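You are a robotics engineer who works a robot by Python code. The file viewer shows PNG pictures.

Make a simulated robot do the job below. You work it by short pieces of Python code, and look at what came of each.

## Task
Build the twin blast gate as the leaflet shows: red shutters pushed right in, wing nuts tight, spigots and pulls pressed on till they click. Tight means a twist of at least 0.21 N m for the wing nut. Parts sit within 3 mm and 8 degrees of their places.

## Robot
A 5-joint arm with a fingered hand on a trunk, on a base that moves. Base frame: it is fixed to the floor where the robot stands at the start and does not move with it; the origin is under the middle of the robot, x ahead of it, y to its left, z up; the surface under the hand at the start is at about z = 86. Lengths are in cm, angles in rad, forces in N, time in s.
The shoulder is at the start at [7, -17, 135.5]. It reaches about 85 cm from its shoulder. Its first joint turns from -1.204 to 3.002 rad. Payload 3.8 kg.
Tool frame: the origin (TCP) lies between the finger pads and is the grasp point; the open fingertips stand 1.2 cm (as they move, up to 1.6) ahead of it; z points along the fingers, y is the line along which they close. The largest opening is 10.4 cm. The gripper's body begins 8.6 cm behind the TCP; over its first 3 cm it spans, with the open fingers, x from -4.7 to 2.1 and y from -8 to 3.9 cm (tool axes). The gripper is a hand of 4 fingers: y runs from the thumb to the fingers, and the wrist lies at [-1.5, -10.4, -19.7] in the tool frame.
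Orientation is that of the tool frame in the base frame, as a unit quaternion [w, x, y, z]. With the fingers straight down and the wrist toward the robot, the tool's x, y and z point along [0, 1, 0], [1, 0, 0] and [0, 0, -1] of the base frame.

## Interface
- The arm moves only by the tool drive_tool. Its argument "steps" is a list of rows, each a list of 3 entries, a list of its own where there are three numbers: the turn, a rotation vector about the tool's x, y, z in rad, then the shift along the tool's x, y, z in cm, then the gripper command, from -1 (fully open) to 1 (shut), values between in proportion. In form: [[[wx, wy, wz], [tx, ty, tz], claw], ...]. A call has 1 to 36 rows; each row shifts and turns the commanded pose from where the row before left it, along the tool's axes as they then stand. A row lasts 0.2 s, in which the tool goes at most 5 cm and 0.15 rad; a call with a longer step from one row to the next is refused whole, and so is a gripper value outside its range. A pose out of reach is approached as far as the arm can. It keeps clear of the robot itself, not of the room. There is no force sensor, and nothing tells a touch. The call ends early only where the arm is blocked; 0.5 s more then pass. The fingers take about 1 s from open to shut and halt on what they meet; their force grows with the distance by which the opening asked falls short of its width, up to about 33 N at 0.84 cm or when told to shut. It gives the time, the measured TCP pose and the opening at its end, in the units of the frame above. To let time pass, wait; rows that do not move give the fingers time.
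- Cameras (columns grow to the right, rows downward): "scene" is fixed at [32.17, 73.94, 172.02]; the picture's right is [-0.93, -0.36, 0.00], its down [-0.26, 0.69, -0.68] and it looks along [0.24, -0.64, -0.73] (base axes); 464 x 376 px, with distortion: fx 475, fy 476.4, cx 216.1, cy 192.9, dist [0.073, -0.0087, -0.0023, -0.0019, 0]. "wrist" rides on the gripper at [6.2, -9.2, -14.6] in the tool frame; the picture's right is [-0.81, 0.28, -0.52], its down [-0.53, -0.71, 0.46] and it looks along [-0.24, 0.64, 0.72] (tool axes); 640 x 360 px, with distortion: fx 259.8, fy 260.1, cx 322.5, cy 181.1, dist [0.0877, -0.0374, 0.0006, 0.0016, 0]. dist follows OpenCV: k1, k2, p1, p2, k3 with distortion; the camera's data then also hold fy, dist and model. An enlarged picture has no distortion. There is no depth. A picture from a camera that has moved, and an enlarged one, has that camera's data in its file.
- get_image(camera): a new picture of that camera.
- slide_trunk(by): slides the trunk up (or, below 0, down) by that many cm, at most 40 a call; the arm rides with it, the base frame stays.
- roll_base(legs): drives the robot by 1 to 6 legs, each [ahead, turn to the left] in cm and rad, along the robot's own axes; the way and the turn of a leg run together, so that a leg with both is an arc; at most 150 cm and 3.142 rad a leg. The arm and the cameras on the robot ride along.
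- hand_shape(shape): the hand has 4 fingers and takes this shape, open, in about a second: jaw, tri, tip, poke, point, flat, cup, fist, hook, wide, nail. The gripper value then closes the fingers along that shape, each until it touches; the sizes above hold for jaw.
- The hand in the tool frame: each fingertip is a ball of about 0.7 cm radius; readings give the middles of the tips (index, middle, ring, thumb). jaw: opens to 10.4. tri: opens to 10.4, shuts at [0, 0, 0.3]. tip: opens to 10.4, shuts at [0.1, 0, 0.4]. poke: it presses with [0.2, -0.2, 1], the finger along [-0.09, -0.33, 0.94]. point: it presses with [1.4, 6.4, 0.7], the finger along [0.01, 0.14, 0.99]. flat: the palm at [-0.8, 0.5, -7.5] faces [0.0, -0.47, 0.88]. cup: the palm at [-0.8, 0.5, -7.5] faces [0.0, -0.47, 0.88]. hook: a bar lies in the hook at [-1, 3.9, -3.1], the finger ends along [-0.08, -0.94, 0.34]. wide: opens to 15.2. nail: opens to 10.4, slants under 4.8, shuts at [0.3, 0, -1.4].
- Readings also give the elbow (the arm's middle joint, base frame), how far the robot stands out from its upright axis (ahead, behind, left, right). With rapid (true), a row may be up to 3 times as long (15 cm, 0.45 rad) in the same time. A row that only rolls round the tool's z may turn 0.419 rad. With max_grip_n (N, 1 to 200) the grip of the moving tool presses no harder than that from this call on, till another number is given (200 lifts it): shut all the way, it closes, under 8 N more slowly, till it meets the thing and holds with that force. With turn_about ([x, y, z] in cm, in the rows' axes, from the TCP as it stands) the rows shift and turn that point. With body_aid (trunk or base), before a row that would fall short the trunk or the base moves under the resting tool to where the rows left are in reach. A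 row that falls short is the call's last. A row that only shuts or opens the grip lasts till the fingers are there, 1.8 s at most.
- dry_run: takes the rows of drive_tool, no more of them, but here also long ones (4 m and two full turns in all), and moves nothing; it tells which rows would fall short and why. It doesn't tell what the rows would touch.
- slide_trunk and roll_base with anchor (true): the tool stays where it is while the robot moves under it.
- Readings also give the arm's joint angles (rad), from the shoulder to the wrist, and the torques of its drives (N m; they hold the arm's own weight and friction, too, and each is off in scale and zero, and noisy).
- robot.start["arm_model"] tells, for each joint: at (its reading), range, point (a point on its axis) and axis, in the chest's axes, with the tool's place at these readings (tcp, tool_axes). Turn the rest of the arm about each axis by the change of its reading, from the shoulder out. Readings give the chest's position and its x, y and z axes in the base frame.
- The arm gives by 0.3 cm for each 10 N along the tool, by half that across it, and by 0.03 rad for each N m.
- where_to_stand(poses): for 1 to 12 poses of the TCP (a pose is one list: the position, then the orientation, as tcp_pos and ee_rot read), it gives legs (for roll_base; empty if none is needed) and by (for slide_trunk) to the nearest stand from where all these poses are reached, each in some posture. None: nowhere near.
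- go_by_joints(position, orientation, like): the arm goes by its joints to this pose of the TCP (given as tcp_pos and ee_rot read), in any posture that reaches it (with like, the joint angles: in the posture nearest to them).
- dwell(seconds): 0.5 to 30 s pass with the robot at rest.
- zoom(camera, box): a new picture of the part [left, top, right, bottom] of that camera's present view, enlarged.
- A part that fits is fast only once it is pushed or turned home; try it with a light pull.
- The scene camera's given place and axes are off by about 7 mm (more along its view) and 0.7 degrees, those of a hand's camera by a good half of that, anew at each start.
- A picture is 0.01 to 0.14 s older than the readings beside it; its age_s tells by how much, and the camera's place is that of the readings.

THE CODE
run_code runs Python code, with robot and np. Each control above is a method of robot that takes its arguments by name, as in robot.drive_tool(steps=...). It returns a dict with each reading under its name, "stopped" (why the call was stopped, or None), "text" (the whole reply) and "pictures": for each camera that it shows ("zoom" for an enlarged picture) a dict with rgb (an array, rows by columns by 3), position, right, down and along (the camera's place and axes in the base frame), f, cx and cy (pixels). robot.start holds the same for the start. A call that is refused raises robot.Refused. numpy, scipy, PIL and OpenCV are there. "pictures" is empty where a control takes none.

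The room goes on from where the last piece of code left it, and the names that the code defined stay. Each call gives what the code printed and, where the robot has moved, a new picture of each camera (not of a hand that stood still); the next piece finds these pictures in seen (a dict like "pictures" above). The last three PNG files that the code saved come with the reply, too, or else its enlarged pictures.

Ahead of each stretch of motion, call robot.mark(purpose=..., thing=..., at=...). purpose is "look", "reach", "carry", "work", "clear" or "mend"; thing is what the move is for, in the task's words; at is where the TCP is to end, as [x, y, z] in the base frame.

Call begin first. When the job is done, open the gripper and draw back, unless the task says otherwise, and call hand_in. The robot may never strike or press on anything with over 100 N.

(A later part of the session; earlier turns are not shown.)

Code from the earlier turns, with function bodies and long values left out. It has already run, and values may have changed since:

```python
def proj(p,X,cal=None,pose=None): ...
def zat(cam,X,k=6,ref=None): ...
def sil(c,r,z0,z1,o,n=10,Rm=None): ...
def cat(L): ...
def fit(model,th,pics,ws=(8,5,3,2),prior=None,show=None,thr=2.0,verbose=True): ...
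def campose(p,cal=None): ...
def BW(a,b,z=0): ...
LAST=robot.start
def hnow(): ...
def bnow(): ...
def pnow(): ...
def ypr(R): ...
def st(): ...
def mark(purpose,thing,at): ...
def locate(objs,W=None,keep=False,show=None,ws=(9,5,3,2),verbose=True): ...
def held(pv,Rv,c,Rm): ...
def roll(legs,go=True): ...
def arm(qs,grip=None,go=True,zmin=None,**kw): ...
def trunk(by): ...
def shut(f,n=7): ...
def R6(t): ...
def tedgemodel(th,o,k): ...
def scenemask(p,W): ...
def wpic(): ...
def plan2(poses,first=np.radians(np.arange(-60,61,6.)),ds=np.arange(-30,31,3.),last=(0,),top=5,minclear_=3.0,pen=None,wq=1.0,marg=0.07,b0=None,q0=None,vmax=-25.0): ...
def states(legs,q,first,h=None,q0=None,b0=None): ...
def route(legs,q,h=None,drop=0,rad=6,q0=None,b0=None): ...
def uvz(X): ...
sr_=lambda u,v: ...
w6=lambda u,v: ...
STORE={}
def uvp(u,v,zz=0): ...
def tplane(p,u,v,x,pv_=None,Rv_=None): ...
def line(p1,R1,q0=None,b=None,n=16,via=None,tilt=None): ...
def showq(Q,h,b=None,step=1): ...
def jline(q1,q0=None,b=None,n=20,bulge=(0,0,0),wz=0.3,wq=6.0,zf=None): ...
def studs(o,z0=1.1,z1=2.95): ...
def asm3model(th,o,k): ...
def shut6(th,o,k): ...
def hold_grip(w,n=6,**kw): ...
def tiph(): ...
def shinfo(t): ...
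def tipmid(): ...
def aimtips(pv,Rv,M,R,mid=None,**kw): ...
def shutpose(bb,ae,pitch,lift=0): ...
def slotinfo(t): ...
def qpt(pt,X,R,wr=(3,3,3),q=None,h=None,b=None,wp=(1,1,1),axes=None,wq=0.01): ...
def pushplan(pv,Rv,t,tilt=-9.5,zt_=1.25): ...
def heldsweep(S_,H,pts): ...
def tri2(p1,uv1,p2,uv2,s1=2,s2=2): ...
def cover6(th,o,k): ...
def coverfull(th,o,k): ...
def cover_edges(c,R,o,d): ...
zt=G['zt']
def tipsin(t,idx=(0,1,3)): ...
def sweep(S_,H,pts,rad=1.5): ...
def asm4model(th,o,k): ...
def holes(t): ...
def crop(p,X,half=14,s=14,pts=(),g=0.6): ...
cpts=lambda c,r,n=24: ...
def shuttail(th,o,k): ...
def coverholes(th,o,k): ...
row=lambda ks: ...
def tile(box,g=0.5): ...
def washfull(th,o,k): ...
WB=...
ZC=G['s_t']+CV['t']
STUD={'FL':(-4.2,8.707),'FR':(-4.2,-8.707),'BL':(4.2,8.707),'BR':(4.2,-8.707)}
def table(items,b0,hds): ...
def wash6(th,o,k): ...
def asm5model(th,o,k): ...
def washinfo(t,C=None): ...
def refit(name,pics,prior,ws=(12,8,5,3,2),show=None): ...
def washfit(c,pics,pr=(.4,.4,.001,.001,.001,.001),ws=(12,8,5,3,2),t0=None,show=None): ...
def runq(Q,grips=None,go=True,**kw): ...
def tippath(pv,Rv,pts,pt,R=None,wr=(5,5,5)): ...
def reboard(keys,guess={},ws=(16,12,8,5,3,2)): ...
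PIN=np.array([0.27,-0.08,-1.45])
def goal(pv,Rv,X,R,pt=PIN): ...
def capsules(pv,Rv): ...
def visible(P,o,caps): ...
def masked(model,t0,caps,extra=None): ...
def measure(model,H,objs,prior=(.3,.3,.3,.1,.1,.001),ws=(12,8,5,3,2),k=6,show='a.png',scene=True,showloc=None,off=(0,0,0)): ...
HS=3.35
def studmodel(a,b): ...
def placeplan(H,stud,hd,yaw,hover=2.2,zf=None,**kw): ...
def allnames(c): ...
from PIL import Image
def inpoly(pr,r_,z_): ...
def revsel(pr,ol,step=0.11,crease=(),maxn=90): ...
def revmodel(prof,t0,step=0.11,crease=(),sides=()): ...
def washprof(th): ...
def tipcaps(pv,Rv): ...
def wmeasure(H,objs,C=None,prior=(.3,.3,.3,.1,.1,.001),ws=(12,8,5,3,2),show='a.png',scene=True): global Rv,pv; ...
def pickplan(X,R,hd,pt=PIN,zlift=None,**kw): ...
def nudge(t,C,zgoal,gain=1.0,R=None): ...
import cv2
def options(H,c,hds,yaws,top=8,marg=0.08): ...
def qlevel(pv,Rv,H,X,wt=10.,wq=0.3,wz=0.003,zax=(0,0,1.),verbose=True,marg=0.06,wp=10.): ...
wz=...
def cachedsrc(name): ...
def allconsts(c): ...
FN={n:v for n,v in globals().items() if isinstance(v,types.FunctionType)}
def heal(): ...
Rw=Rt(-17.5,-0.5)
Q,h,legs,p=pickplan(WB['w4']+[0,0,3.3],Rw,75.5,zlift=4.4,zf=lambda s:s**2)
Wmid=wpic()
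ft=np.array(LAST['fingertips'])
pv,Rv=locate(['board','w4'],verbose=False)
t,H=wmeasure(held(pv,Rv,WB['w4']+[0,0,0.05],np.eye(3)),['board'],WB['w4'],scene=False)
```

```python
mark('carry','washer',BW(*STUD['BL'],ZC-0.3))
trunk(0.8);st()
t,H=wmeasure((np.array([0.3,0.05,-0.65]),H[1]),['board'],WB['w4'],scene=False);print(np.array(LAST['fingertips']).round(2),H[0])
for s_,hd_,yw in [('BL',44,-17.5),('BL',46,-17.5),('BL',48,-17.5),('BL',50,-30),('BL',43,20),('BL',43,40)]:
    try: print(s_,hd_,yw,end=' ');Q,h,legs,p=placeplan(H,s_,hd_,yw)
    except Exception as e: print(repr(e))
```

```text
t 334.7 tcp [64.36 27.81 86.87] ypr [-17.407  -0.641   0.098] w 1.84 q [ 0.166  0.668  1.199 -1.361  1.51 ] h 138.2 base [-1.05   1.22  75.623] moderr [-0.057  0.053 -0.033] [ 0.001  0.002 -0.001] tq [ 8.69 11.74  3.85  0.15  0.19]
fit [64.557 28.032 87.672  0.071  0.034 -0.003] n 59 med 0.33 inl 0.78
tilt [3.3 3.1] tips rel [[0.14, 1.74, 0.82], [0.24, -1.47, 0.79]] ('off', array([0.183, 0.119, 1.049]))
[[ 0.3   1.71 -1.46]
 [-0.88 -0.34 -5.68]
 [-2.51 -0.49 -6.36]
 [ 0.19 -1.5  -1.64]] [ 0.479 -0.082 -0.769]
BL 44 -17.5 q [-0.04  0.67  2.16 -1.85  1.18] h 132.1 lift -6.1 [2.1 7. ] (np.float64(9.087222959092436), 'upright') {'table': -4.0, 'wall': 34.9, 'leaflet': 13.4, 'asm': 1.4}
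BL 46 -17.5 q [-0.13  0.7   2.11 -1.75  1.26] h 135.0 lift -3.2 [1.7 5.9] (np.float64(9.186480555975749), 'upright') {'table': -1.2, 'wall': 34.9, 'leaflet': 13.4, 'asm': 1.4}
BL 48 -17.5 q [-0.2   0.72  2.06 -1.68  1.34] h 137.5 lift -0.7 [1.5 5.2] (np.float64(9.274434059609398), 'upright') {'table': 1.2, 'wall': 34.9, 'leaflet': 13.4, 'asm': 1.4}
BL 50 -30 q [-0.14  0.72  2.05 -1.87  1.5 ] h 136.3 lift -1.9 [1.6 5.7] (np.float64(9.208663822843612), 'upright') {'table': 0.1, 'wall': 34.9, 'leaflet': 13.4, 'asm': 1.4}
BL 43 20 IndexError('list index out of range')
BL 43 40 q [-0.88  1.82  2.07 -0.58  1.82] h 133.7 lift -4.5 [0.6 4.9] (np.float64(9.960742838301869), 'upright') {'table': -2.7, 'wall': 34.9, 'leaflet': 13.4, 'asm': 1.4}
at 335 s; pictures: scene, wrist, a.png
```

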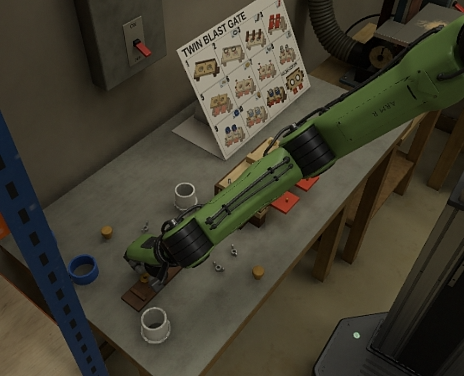

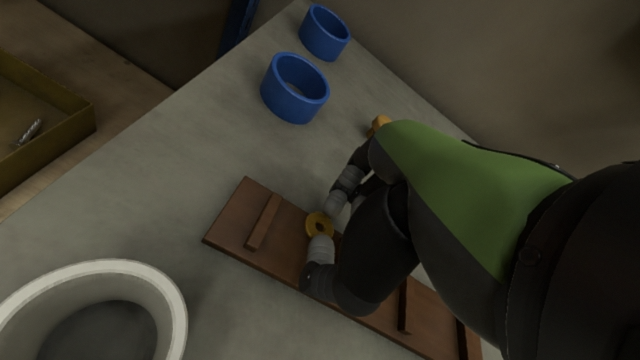

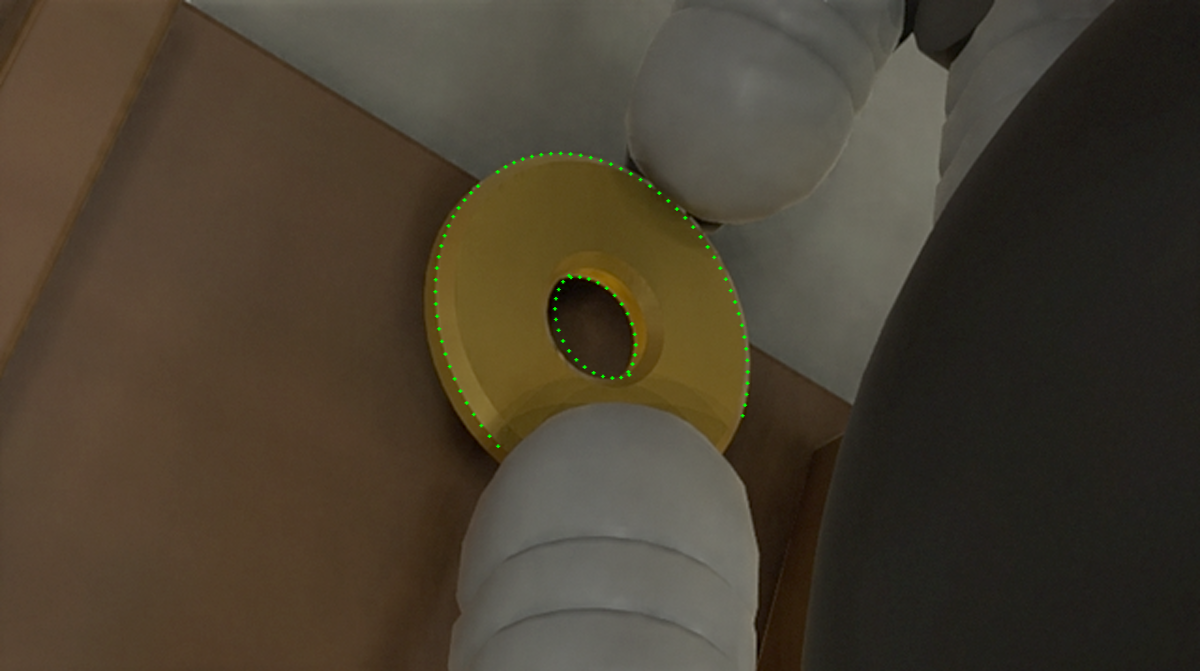

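```python
H=(np.array([0.45,0.0,-0.68]),Rv.T)
for hd_ in (44,45,46):
    Q,h,legs,p=placeplan(H,'BL',hd_,-17.5,hover=2.0,zf=lambda s:1-(1-s)**3)
Q,h,legs,p=placeplan(H,'BL',45.5,-17.5,hover=2.0,zf=lambda s:1-(1-s)**3)
if h-hnow()>0.3: trunk(h-hnow());Q,h,legs,p=placeplan(H,'BL',45.5,-17.5,hover=2.0,zf=lambda s:1-(1-s)**3)
showq(Q,hnow(),bnow(),4)
arm(Q);roll(legs);st()
C=BW(*STUD['BL'],HS);LM=['asm5','tailL','spigB']
pv,Rv=locate(LM,show='b.png')
t,H=wmeasure(H,LM,C,scene=True);print(H[0])
```

```text
q [-0.13  0.62  2.01 -1.61  1.24] h 138.6 lift 0.4 [1.7 5.6] (np.float64(9.126423778301714), 'upright') {'table': 2.6, 'wall': 34.9, 'leaflet': 13.3, 'asm': 1.2}
q [-0.16  0.63  1.99 -1.57  1.28] h 139.8 lift 1.6 [1.6 5.3] (np.float64(9.175232927428056), 'upright') {'table': 3.6, 'wall': 34.9, 'leaflet': 13.3, 'asm': 1.2}
q [-0.18  0.64  1.97 -1.54  1.31] h 140.9 lift 2.7 [1.5 5.1] (np.float64(9.221949343637164), 'upright') {'table': 4.6, 'wall': 34.9, 'leaflet': 13.3, 'asm': 1.2}
q [-0.17  0.64  1.98 -1.56  1.3 ] h 140.3 lift 2.1 [1.6 5.2] (np.float64(9.19882933758506), 'upright') {'table': 4.1, 'wall': 34.9, 'leaflet': 13.3, 'asm': 1.2}
q [-0.17  0.64  1.97 -1.55  1.29] h 140.4 lift 0.0 [1.6 5.2] (np.float64(9.296796284826684), 'upright') {'table': 4.1, 'wall': 34.9, 'leaflet': 13.3, 'asm': 1.2}
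[47.8 20.1] z 3.6 [-16.  -1.  -0.] [ 0.15  0.67  1.24 -1.38  1.5 ] 9.3 upright
[47.3 17. ] z 5.4 [-10.  -1.  -2.] [ 0.07  0.67  1.44 -1.46  1.45] 10.8 upright
[46.6 13.9] z 6.8 [-3. -2. -2.] [-0.01  0.67  1.61 -1.51  1.4 ] 13.4 upright
[46.  10.7] z 8.0 [ 3. -2. -2.] [-0.08  0.67  1.76 -1.53  1.36] 16.7 upright
[45.3  7.6] z 8.9 [ 9. -1. -1.] [-0.13  0.65  1.88 -1.55  1.32] 17.5 upright
t 339.6 tcp [55.75  0.56 95.57] ypr [-17.66   -0.708   0.192] w 1.83 q [-0.166  0.637  1.97  -1.553  1.293] h 140.42 base [-1.31   1.2   45.381] moderr [ 0.039 -0.023  0.086] [ 0.    -0.001  0.001] tq [4.5  9.08 4.57 0.16 0.3 ]
vis [55.935  0.525 95.617] [-17.704  -0.62    0.38 ] adj [ 1.529  0.471  1.274  0.06  -0.058 -0.008] n [('asm5', 84), ('spigB', 124)] med 0.25 inl 0.98
fit [56.205  0.827 96.02  -0.02  -0.02  -0.004] n 169 med 0.15 inl 0.93
tilt [-0.7 -1.4] tips rel [[0.09, 1.55, 1.04], [0.21, -1.65, 1.26]] ('off', array([ 0.345, -0.211,  1.821]))
[ 0.372  0.17  -0.398]
at 340 s; pictures: scene, wrist, b.png, a.png
```

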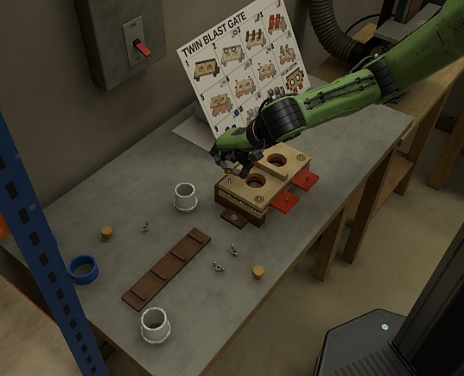

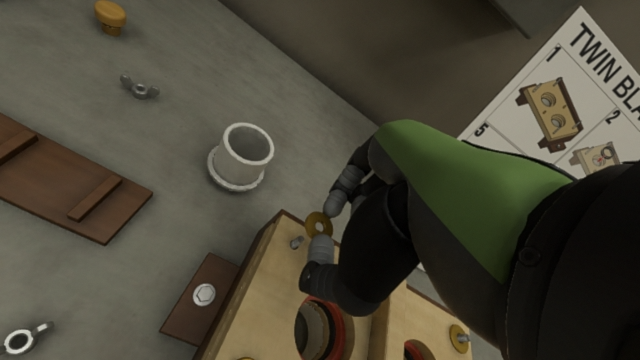

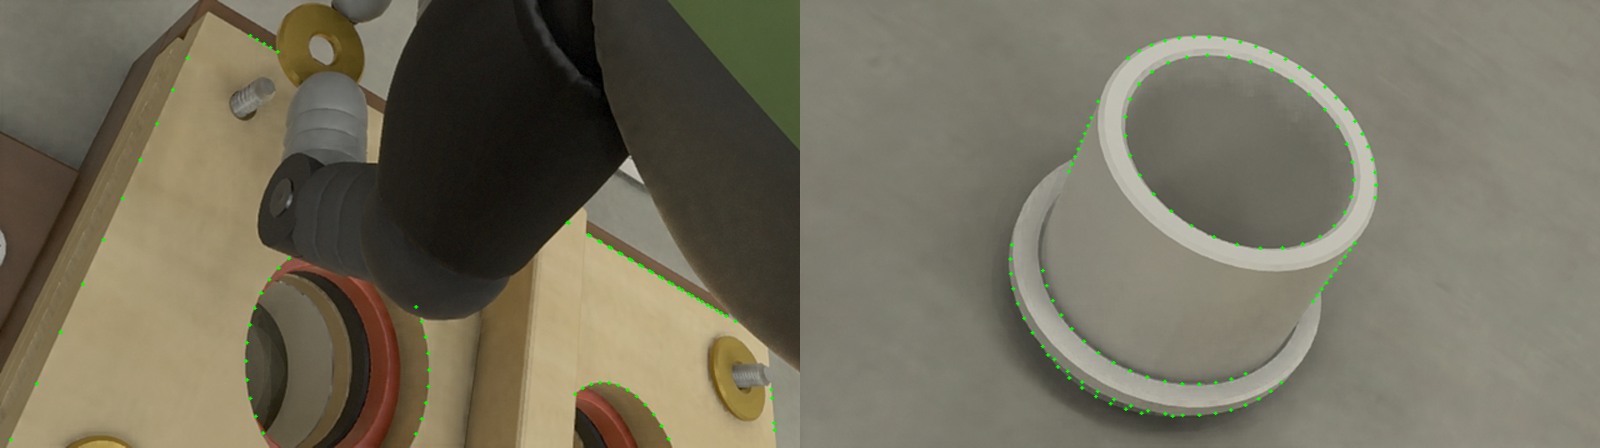

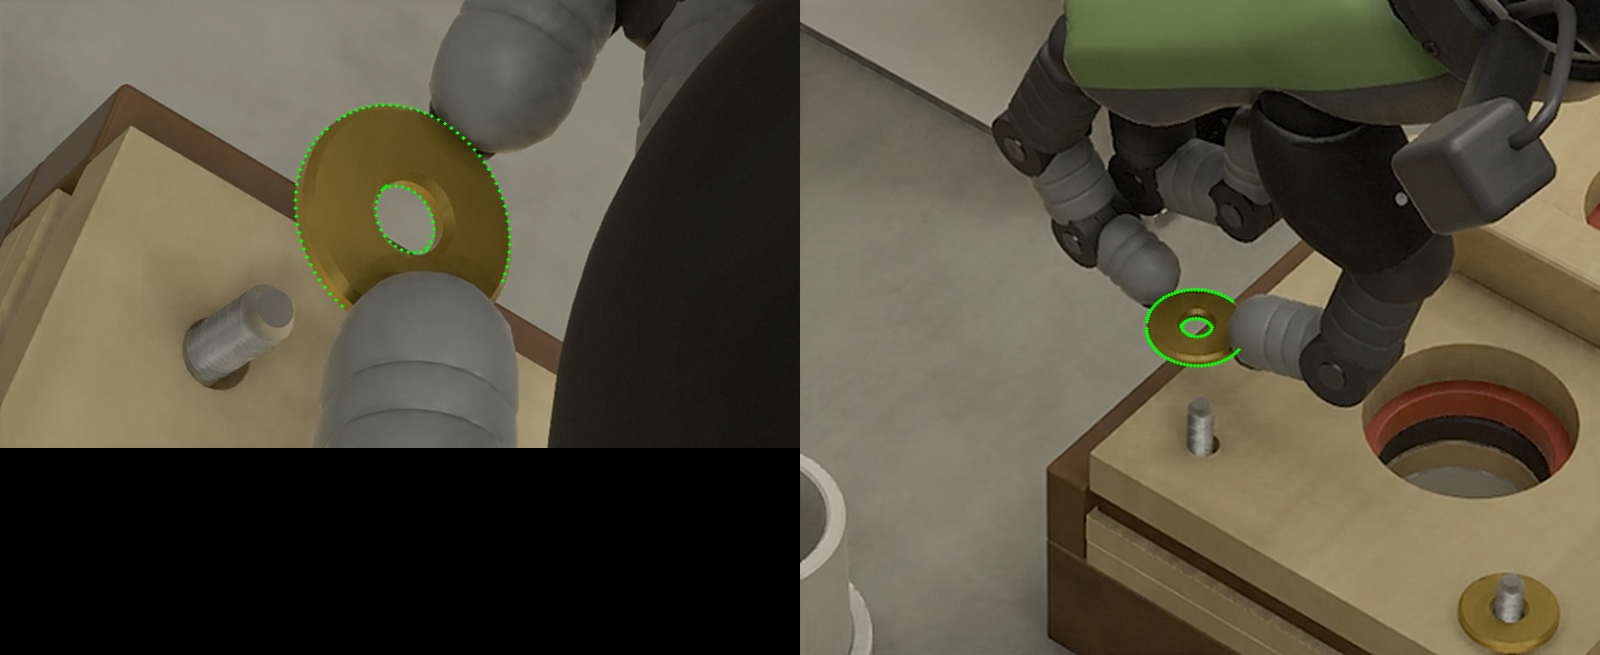

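```python
t1,H1=wmeasure((np.array([0.45,0.0,-0.68]),H[1]),LM+['sBL'],C,scene=False,show=None);print(H1[0])
tm_=(t+t1)/2;H=held(pv,Rv,tm_[:3],R6(tm_))
nudge(tm_,C,0.3,0.9)
t,H=wmeasure(H,LM,C,scene=False,show='b.png');print(H[0])
t2,H2=wmeasure(H,LM,C,scene=True);print(H2[0])
```

```text
fit [56.173  0.88  96.103 -0.015 -0.014 -0.004] n 69 med 0.14 inl 0.93
tilt [-0.5 -1. ] tips rel [[0.12, 1.61, 0.96], [0.23, -1.6, 1.17]] ('off', array([ 0.298, -0.171,  1.904]))
[ 0.403  0.112 -0.483]
t 341.5 tcp [55.57  0.83 94.13] ypr [-17.66   -0.708   0.192] w 1.7 q [-0.159  0.637  1.99  -1.58   1.29 ] h 138.37 base [-1.22   1.17  45.421] moderr [-0.07  -0.002  0.04 ] [ 0.002 -0.     0.002] tq [4.82 8.71 4.16 0.3  0.28]
fit [55.995  1.2   94.59   0.01   0.038 -0.003] n 64 med 0.19 inl 0.91
tilt [-0.1  2.2] tips rel [[0.12, 1.58, 0.96], [0.13, -1.64, 1.08]] ('off', array([0.03 , 0.079, 0.392]))
[ 0.447  0.133 -0.444]
fit [56.033  1.166 94.523  0.009  0.031 -0.003] n 164 med 0.24 inl 0.96
tilt [-0.1  1.8] tips rel [[0.1, 1.54, 1.01], [0.1, -1.68, 1.16]] ('off', array([0.077, 0.058, 0.324]))
[ 0.424  0.18  -0.375]
at 341 s; pictures: scene, wrist, b.png, a.png
```

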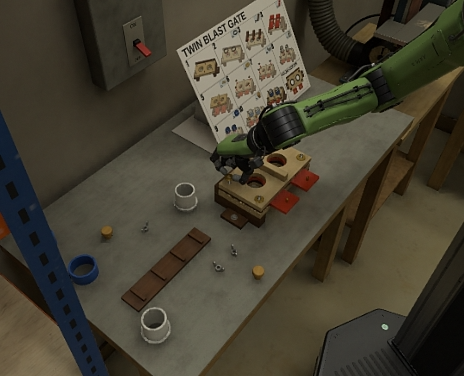

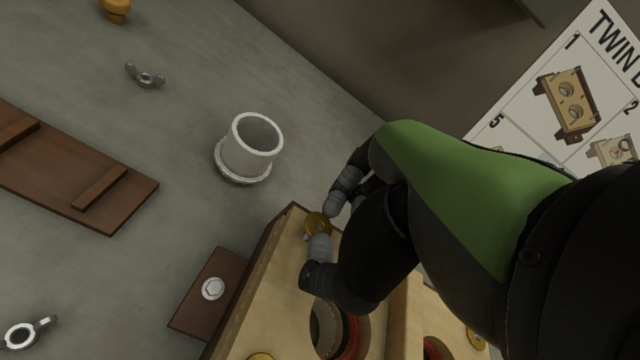

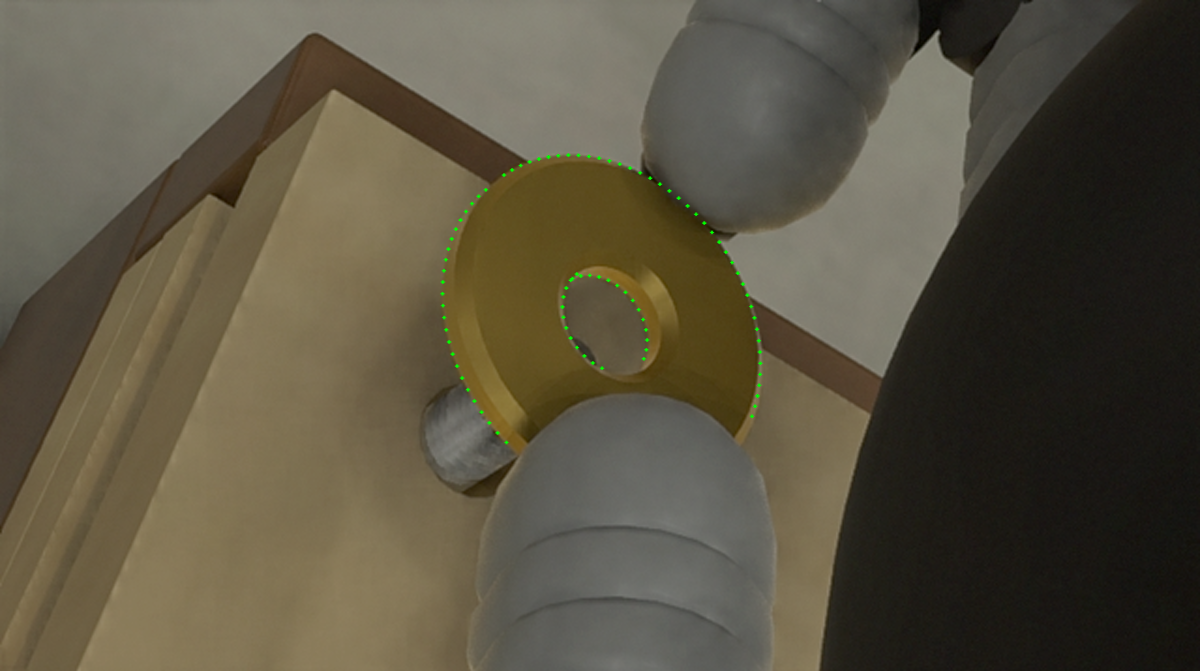

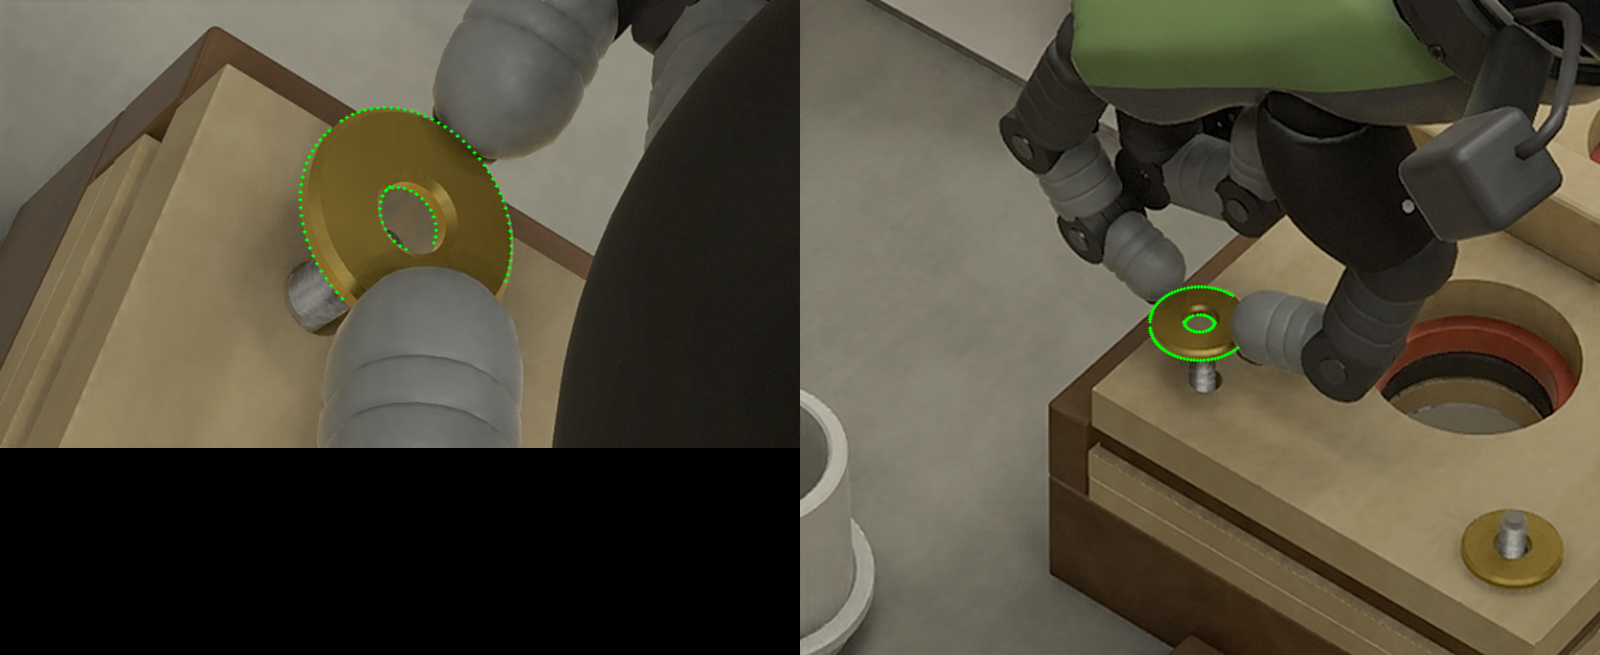

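```python
tm_=(t+t2)/2
nudge(tm_,C,-0.22,0.6)
t,H=wmeasure(H,LM,C,scene=True);print(H[0])
```

```text
t 342.8 tcp [55.59  0.78 93.49] ypr [-17.66   -0.548   0.167] w 1.7 q [-0.162  0.637  1.988 -1.574  1.292] h 137.93 base [-1.28   1.15  45.421] moderr [ 0.026 -0.003 -0.034] [0.001 0.003 0.002] tq [4.55 8.89 4.05 0.3  0.27]
fit [56.005  1.074 93.871  0.01   0.029 -0.002] n 164 med 0.19 inl 0.91
tilt [0.  1.7] tips rel [[0.1, 1.54, 1.02], [0.1, -1.68, 1.17]] ('off', array([ 0.079, -0.038, -0.328]))
[ 0.422  0.184 -0.367]
at 343 s; pictures: scene, wrist, a.png
```

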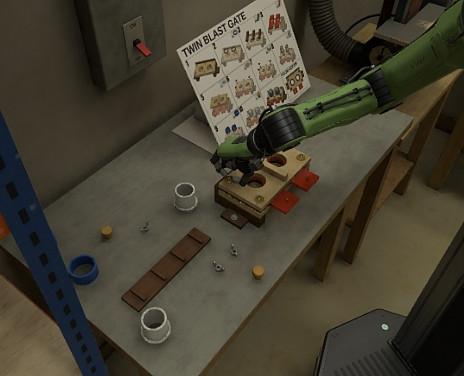

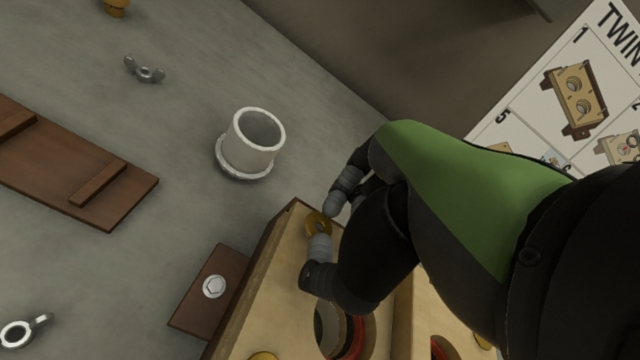

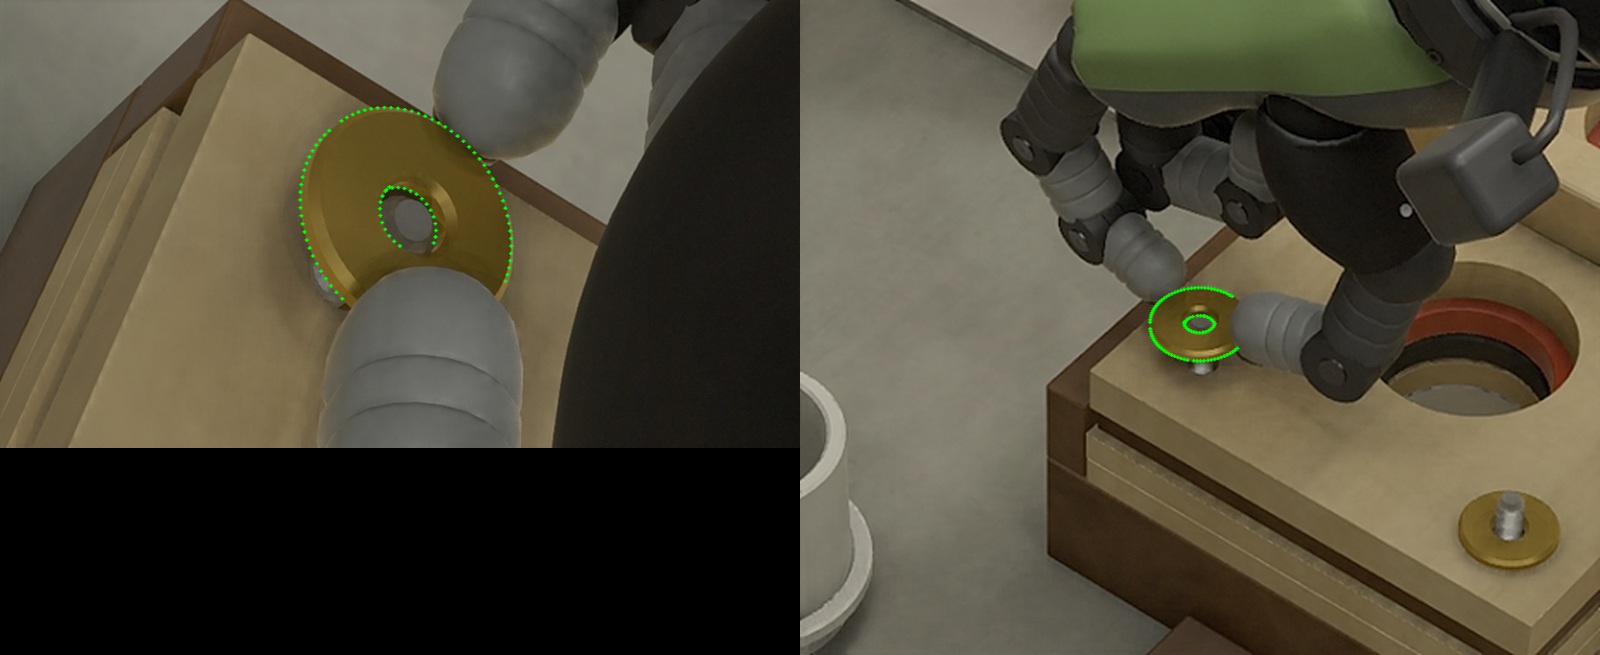

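```python
trunk(-0.9);st()
t,H=wmeasure(H,LM,C,scene=True);print(H[0])
if t[2]-C[2]<-0.95:
    mark('clear','washer',pnow()+[0,0,4]);hold_grip(3.3,4);st();print(np.array(LAST['fingertips']).round(2))
pv,Rv=locate(LM);W=locate.W
STORE['nut1i']=wz(W,np.r_[71,15.8,zt+0.8],6);STORE['nut2i']=wz(W,np.r_[49.9,14.7,zt+0.8],6)
for k_,x_ in [('nut1',(71,15.8)),('nut2',(49.9,14.7)),('nut3',(51.6,19.9))]: STORE[k_+'S2']=zat('scene',np.r_[x_,zt+0.8],6)
print([k for k in STORE if k.startswith('nut')])
```

```text
t 343.5 tcp [55.6   0.88 92.49] ypr [-17.66   -0.708   0.192] w 1.71 q [-0.161  0.637  1.991 -1.578  1.29 ] h 136.92 base [-1.15   1.12  45.421] moderr [-0.065  0.097 -0.12 ] [ 0.001 -0.     0.001] tq [5.09 8.98 4.1  0.31 0.29]
fit [55.985  1.113 92.936  0.003  0.019 -0.002] n 160 med 0.44 inl 0.79
tilt [-0.2  1.1] tips rel [[0.08, 1.52, 1.04], [0.08, -1.69, 1.24]] ('off', array([ 0.048, -0.007, -1.263]))
[ 0.404  0.207 -0.321]
t 345.3 tcp [55.61  0.85 92.47] ypr [-17.659  -0.641   0.1  ] w 3.2 q [-0.162  0.637  1.991 -1.578  1.29 ] h 136.93 base [-1.14   1.12  45.421] moderr [-0.033  0.099 -0.117] [0.001 0.001 0.001] tq [5.06 8.52 4.28 0.21 0.25]
[[ 0.23  2.39 -1.36]
 [-0.88 -0.44 -4.73]
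 [-2.46 -0.71 -5.61]
 [ 0.19 -2.47 -1.51]]
vis [55.688  0.752 92.59 ] [-17.65   -0.626   0.282] adj [ 2.262 -1.503  0.615  0.114  0.063 -0.019] n [('asm5', 50), ('spigB', 126)] med 0.35 inl 0.95
['nut1', 'nut1S', 'nut2S', 'nut3S', 'nut1b', 'nut1c', 'nut2d', 'nut3d', 'nut1e', 'nut3f', 'nut2f', 'nut1g', 'nut2h', 'nut3h', 'nut1h', 'nut1i', 'nut2i', 'nut1S2', 'nut2S2', 'nut3S2']
at 345 s; pictures: scene, wrist, a.png
```

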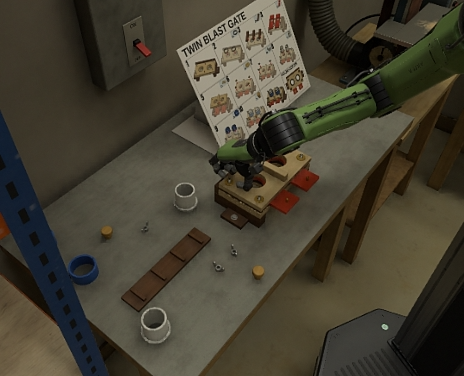

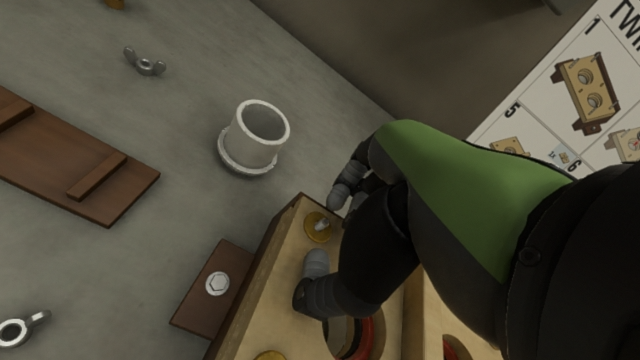

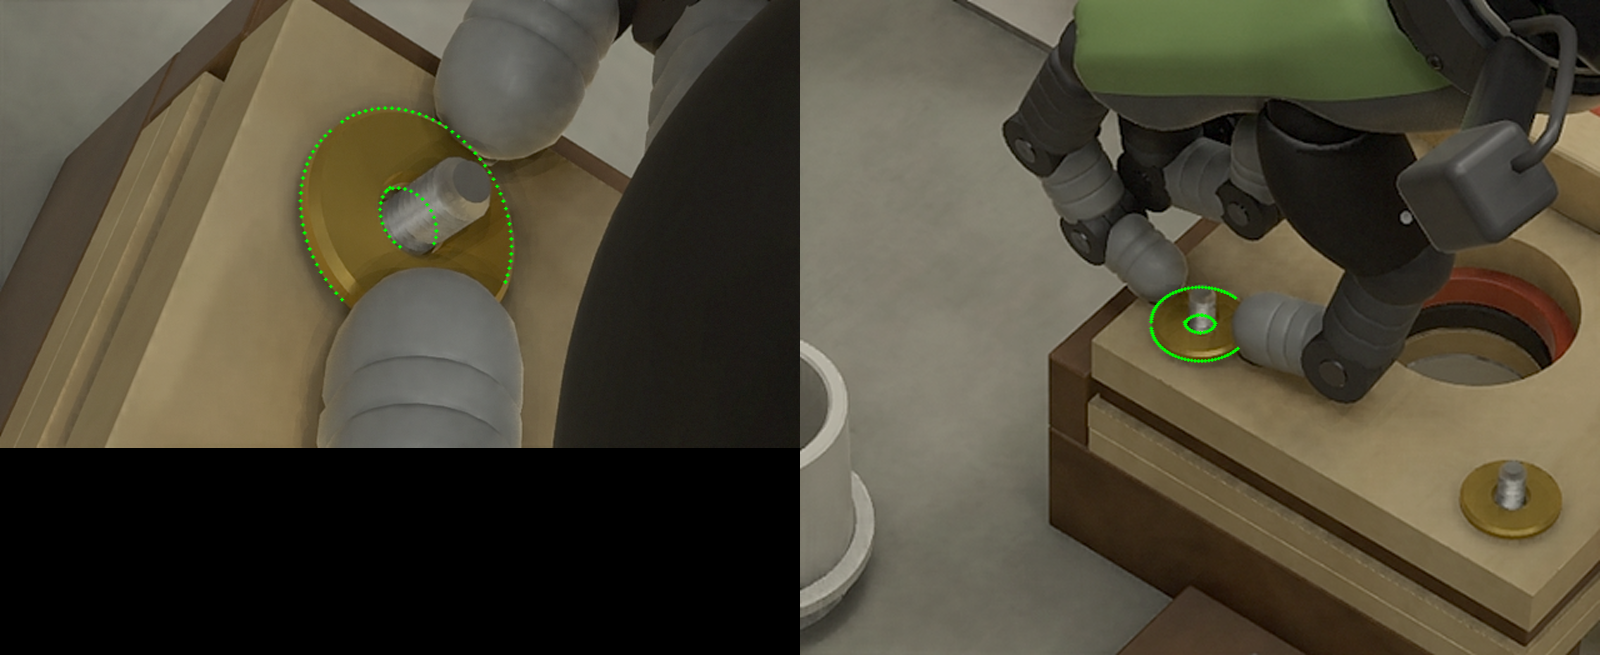

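```python
NX={'nut1':(71,15.8),'nut2':(49.9,14.7),'nut3':(51.6,19.9)}
def tile(keys,X,half=2.3,size=520,cols=3,gain=1.5,fn='a.png'):
    out=[]
    for k_ in keys:
        p_=STORE[k_];x=np.array(X(k_));uv=proj(p_,x)[0];o=campose(p_)[0];s=half*p_['f']/np.linalg.norm(x-o)
        M=np.array([[size/2/s,0,size/2-uv[0]*size/2/s],[0,size/2/s,size/2-uv[1]*size/2/s]])
        im=cv2.warpAffine(p_['rgb'],M,(size,size),flags=cv2.INTER_CUBIC);im=np.clip(im*(150/np.percentile(im[im>0],70)),0,255).astype('uint8').copy()
        cv2.putText(im,k_,(5,20),0,0.7,(255,255,0),2);out.append(im)
    while len(out)%cols: out.append(out[0]*0)
    Image.fromarray(np.vstack([np.hstack(out[i:i+cols]) for i in range(0,len(out),cols)])).save(fn)
nx=lambda k_:np.r_[NX[k_[:4]],zt+0.8]
tile(['nut1b','nut1c','nut1e','nut1g','nut1i','nut1S2'],nx)
tile(['nut2d','nut2f','nut2h','nut2i','nut2S2','nut3d','nut3f','nut3h','nut3S2'],nx,fn='b.png')
```

```text
at 345 s; pictures: a.png, b.png
```

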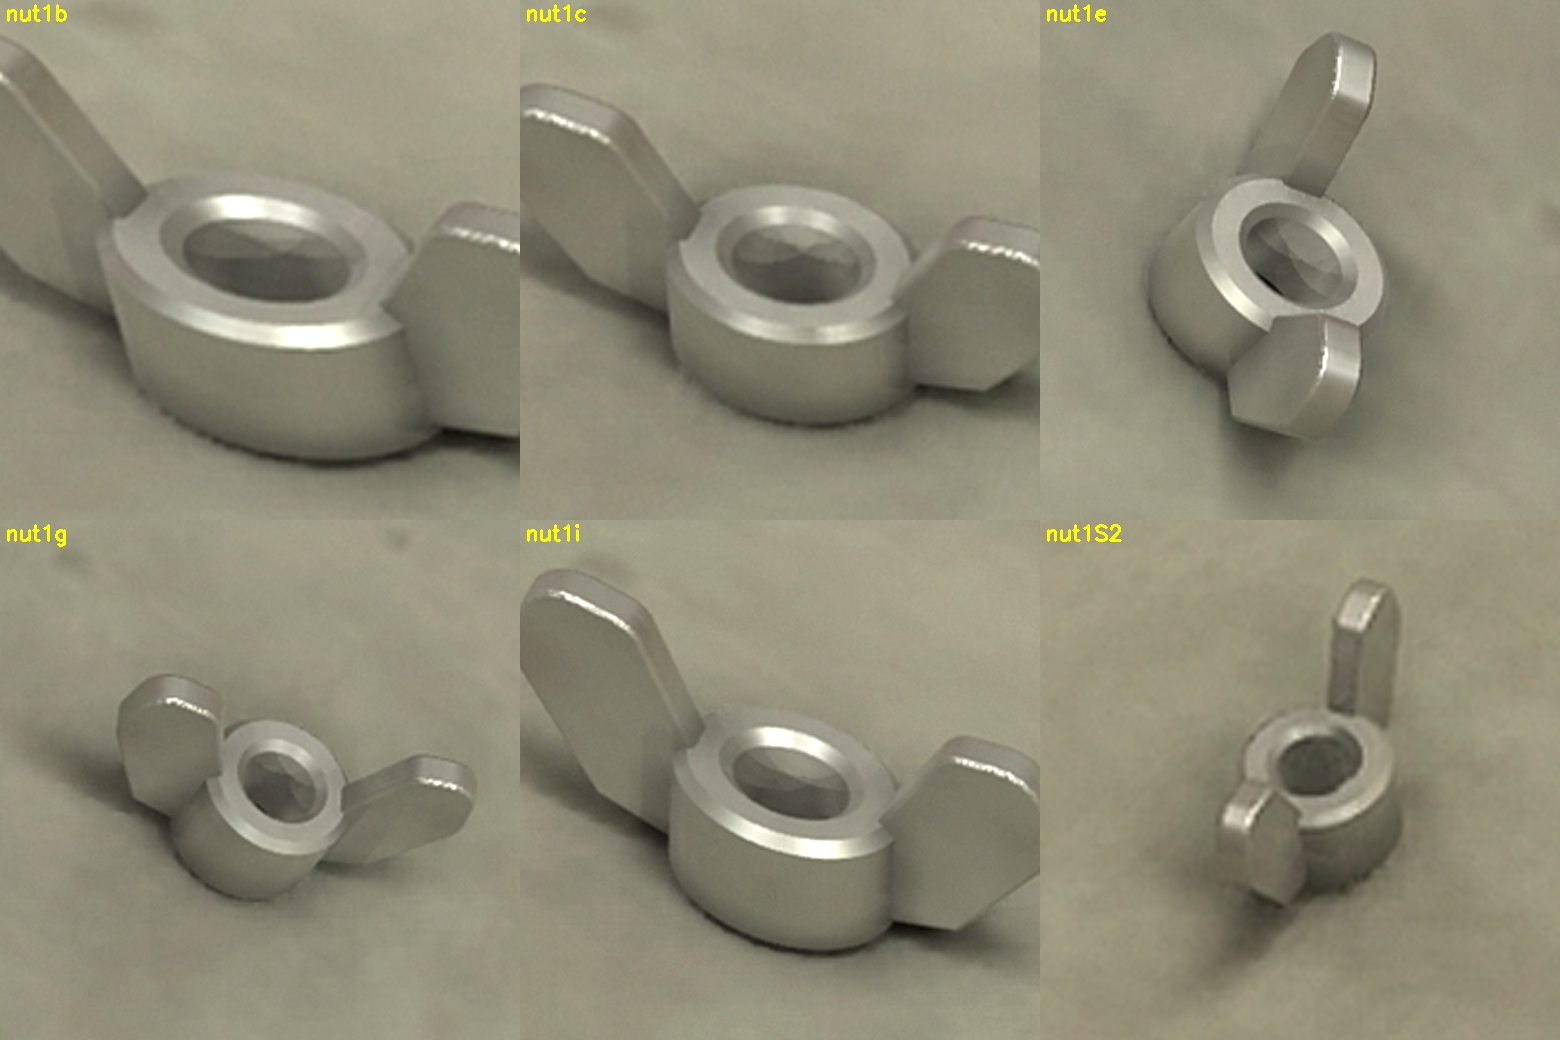

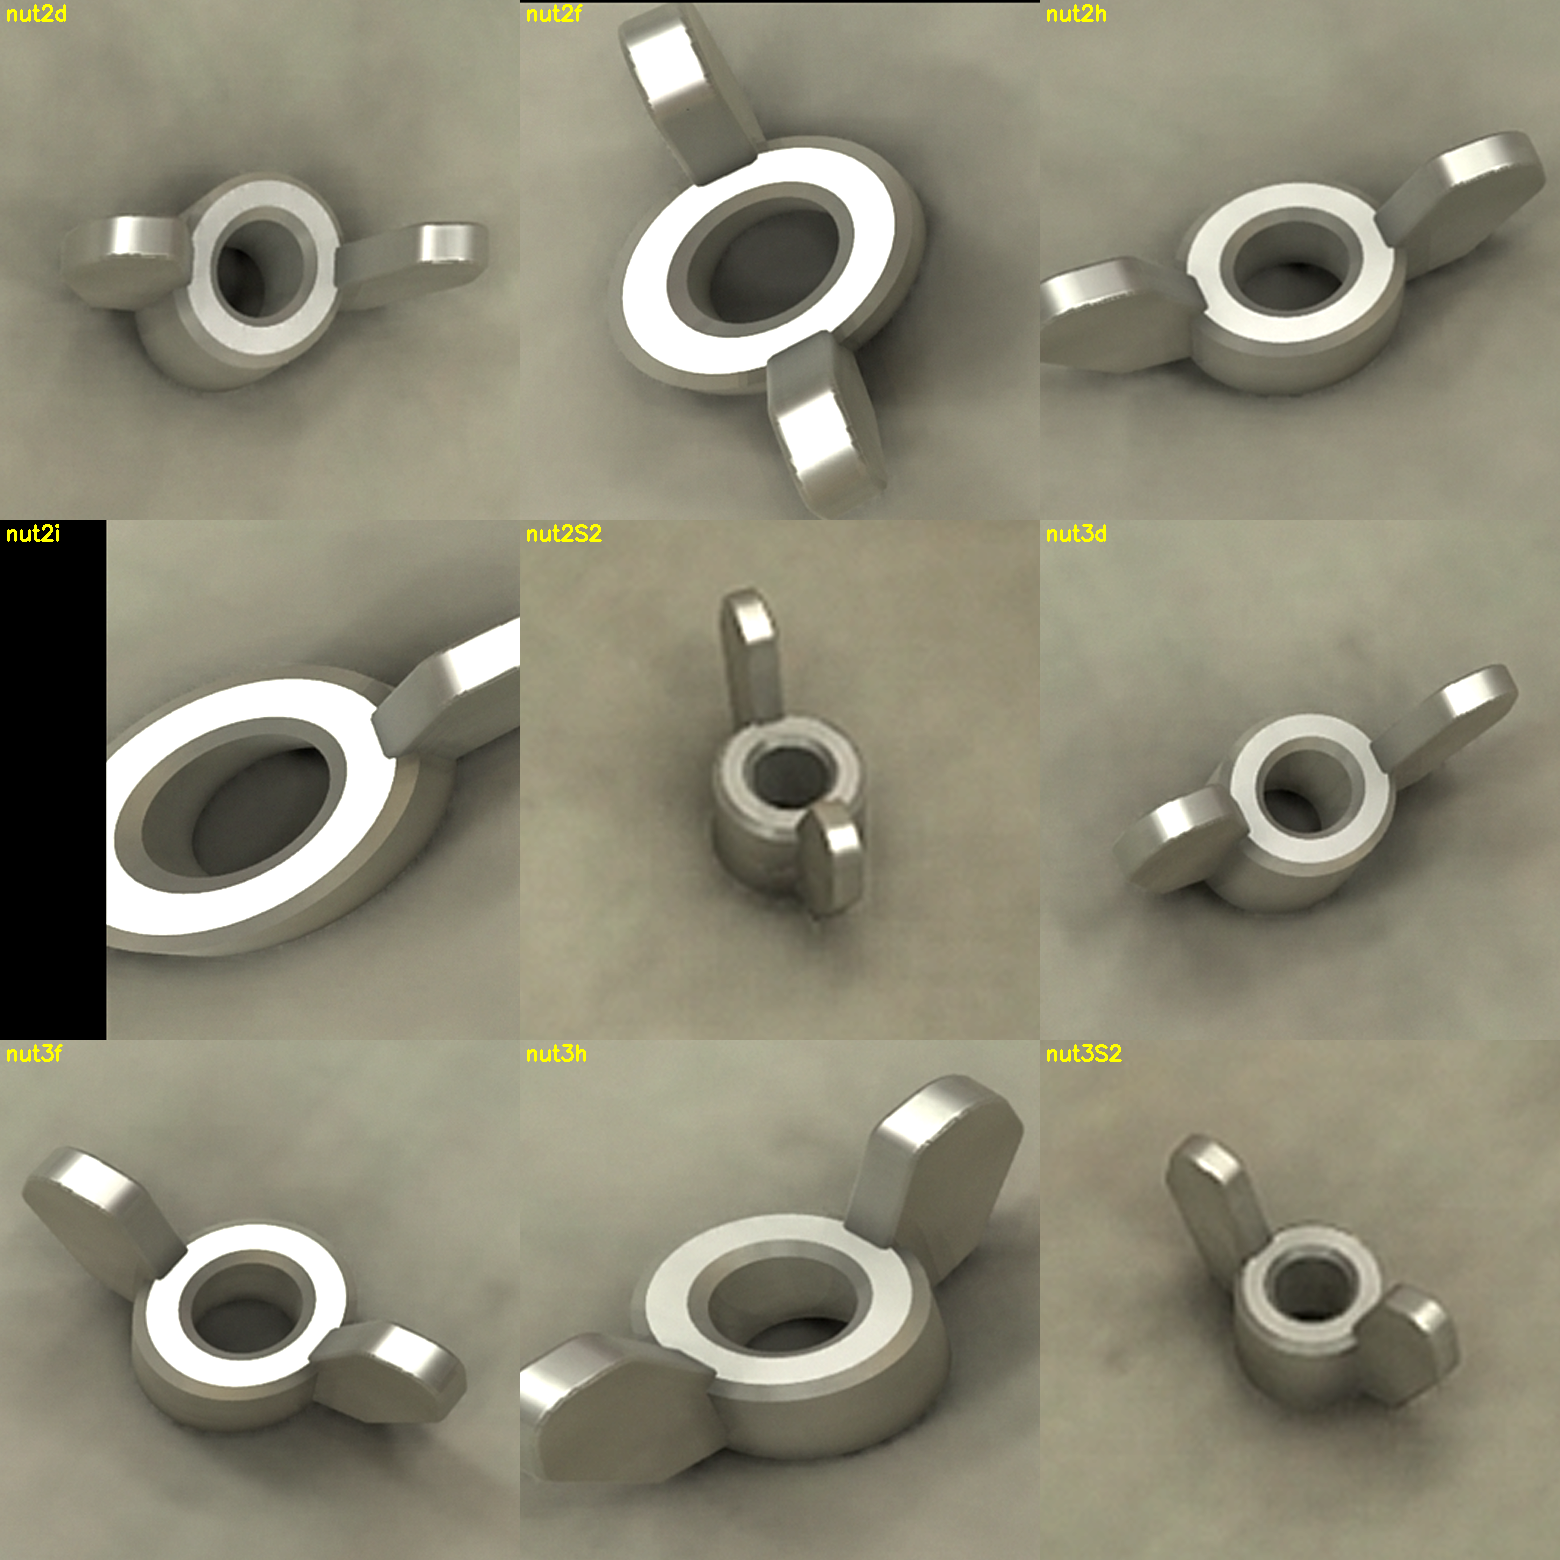

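```python
ND=[0.68,0.95,0.08,0.35,0.08]
def nutprof(th):
    ro,tk,c,ri,ci=th[6:11] if len(th)>6 else ND
    return [(ri+ci,0),(ro-c,0),(ro,c),(ro,tk-c),(ro-c,tk),(ri+ci,tk),(ri,tk-ci),(ri,ci)]
NT={}
for nm_,keys in [('nut2',['nut2d','nut2f','nut2h','nut2S2']),('nut3',['nut3d','nut3f','nut3h','nut3S2']),('nut1',['nut1b','nut1c','nut1e','nut1g','nut1i','nut1S2'])]:
    t0=np.r_[NX[nm_],zt,0,0,0,ND];pics=[{k:v for k,v in STORE[k_].items() if k!='mask'} for k_ in keys]
    for ws_ in [(20,14,10),(8,5,3,2)]:
        t0=fit(revmodel(nutprof,t0,0.08,crease=(4,5),sides=(2,)),t0,pics,ws=ws_,prior=[.4,.4,.001,.001,.001,.001,.03,.1,.02,.03,.02],show={'nut2':'a.png','nut3':'b.png','nut1':'c.png'}[nm_])
    NT[nm_]=t0
```

```text
Traceback (most recent call last):
  File "code273", line 9, in <module>
    t0=fit(revmodel(nutprof,t0,0.08,crease=(4,5),sides=(2,)),t0,pics,ws=ws_,prior=[.4,.4,.001,.001,.001,.001,.03,.1,.02,.03,.02],show={'nut2':'a.png','nut3':'b.png','nut1':'c.png'}[nm_])
ValueError: operands could not be broadcast together with shapes (201,2) (197,2)
at 345 s; pictures: none, as the robot has not moved
```

```python
def revmodel(prof,t0,step=0.11,crease=(),sides=()):
    memo={};pr0=np.array(prof(t0),float)
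    def m(th,o,k):
        key=tuple(np.round(o,0))
        if key not in memo: memo[key]=revsel(pr0,R6(t0).T@(o-t0[:3]),step,crease)
        I,ph=memo[key];pr=np.array(prof(th),float);R=R6(th);c=np.array(th[:3])
        P=np.c_[pr[I,0]*np.cos(ph),pr[I,0]*np.sin(ph),pr[I,1]];T=np.c_[-np.sin(ph),np.cos(ph),0*ph]
        L=[(P@R.T+c,T@R.T)]
        for i in sides:
            r_,z0=pr[i];z1=pr[i+1][1];L.append(sil(c,r_,z0+0.12*(z1-z0),z1-0.12*(z1-z0),o,max(3,int(abs(pr0[i+1,1]-pr0[i,1])/step)),Rm=R))
        return cat(L)
    return m
FN['revmodel']=revmodel
for nm_,keys in [('nut2',['nut2d','nut2f','nut2h','nut2S2']),('nut3',['nut3d','nut3f','nut3h','nut3S2']),('nut1',['nut1b','nut1c','nut1e','nut1g','nut1i','nut1S2'])]:
    t0=np.r_[NX[nm_],zt,0,0,0,ND];pics=[{k:v for k,v in STORE[k_].items() if k!='mask'} for k_ in keys]
    for ws_ in [(20,14,10),(8,5,3,2)]:
        t0=fit(revmodel(nutprof,t0,0.08,crease=(4,5),sides=(2,)),t0,pics,ws=ws_,prior=[.4,.4,.001,.001,.001,.001,.03,.1,.02,.03,.02],show={'nut2':'a.png','nut3':'b.png','nut1':'c.png'}[nm_])
    NT[nm_]=t0
```

```text
fit [49.825 14.699 85.881  0.     0.001 -0.     0.596  0.966 -0.001  0.413  0.004] n 777 med 1.32 inl 0.41
fit [49.832 14.694 85.881 -0.     0.001 -0.     0.596  0.969 -0.001  0.418 -0.001] n 315 med 0.48 inl 0.72
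fit [51.536 19.806 85.88  -0.     0.    -0.     0.602  0.982  0.007  0.391  0.026] n 772 med 1.42 inl 0.39
fit [51.543 19.8   85.88  -0.     0.001 -0.     0.601  0.969 -0.     0.415  0.001] n 567 med 0.41 inl 0.82
fit [70.876 15.693 85.88   0.     0.    -0.     0.649  0.996  0.045  0.355  0.034] n 1037 med 1.68 inl 0.32
fit [70.892 15.691 85.88   0.001  0.001  0.     0.664  1.021  0.068  0.401  0.011] n 855 med 0.69 inl 0.7
at 345 s; pictures: a.png, b.png, c.png
```

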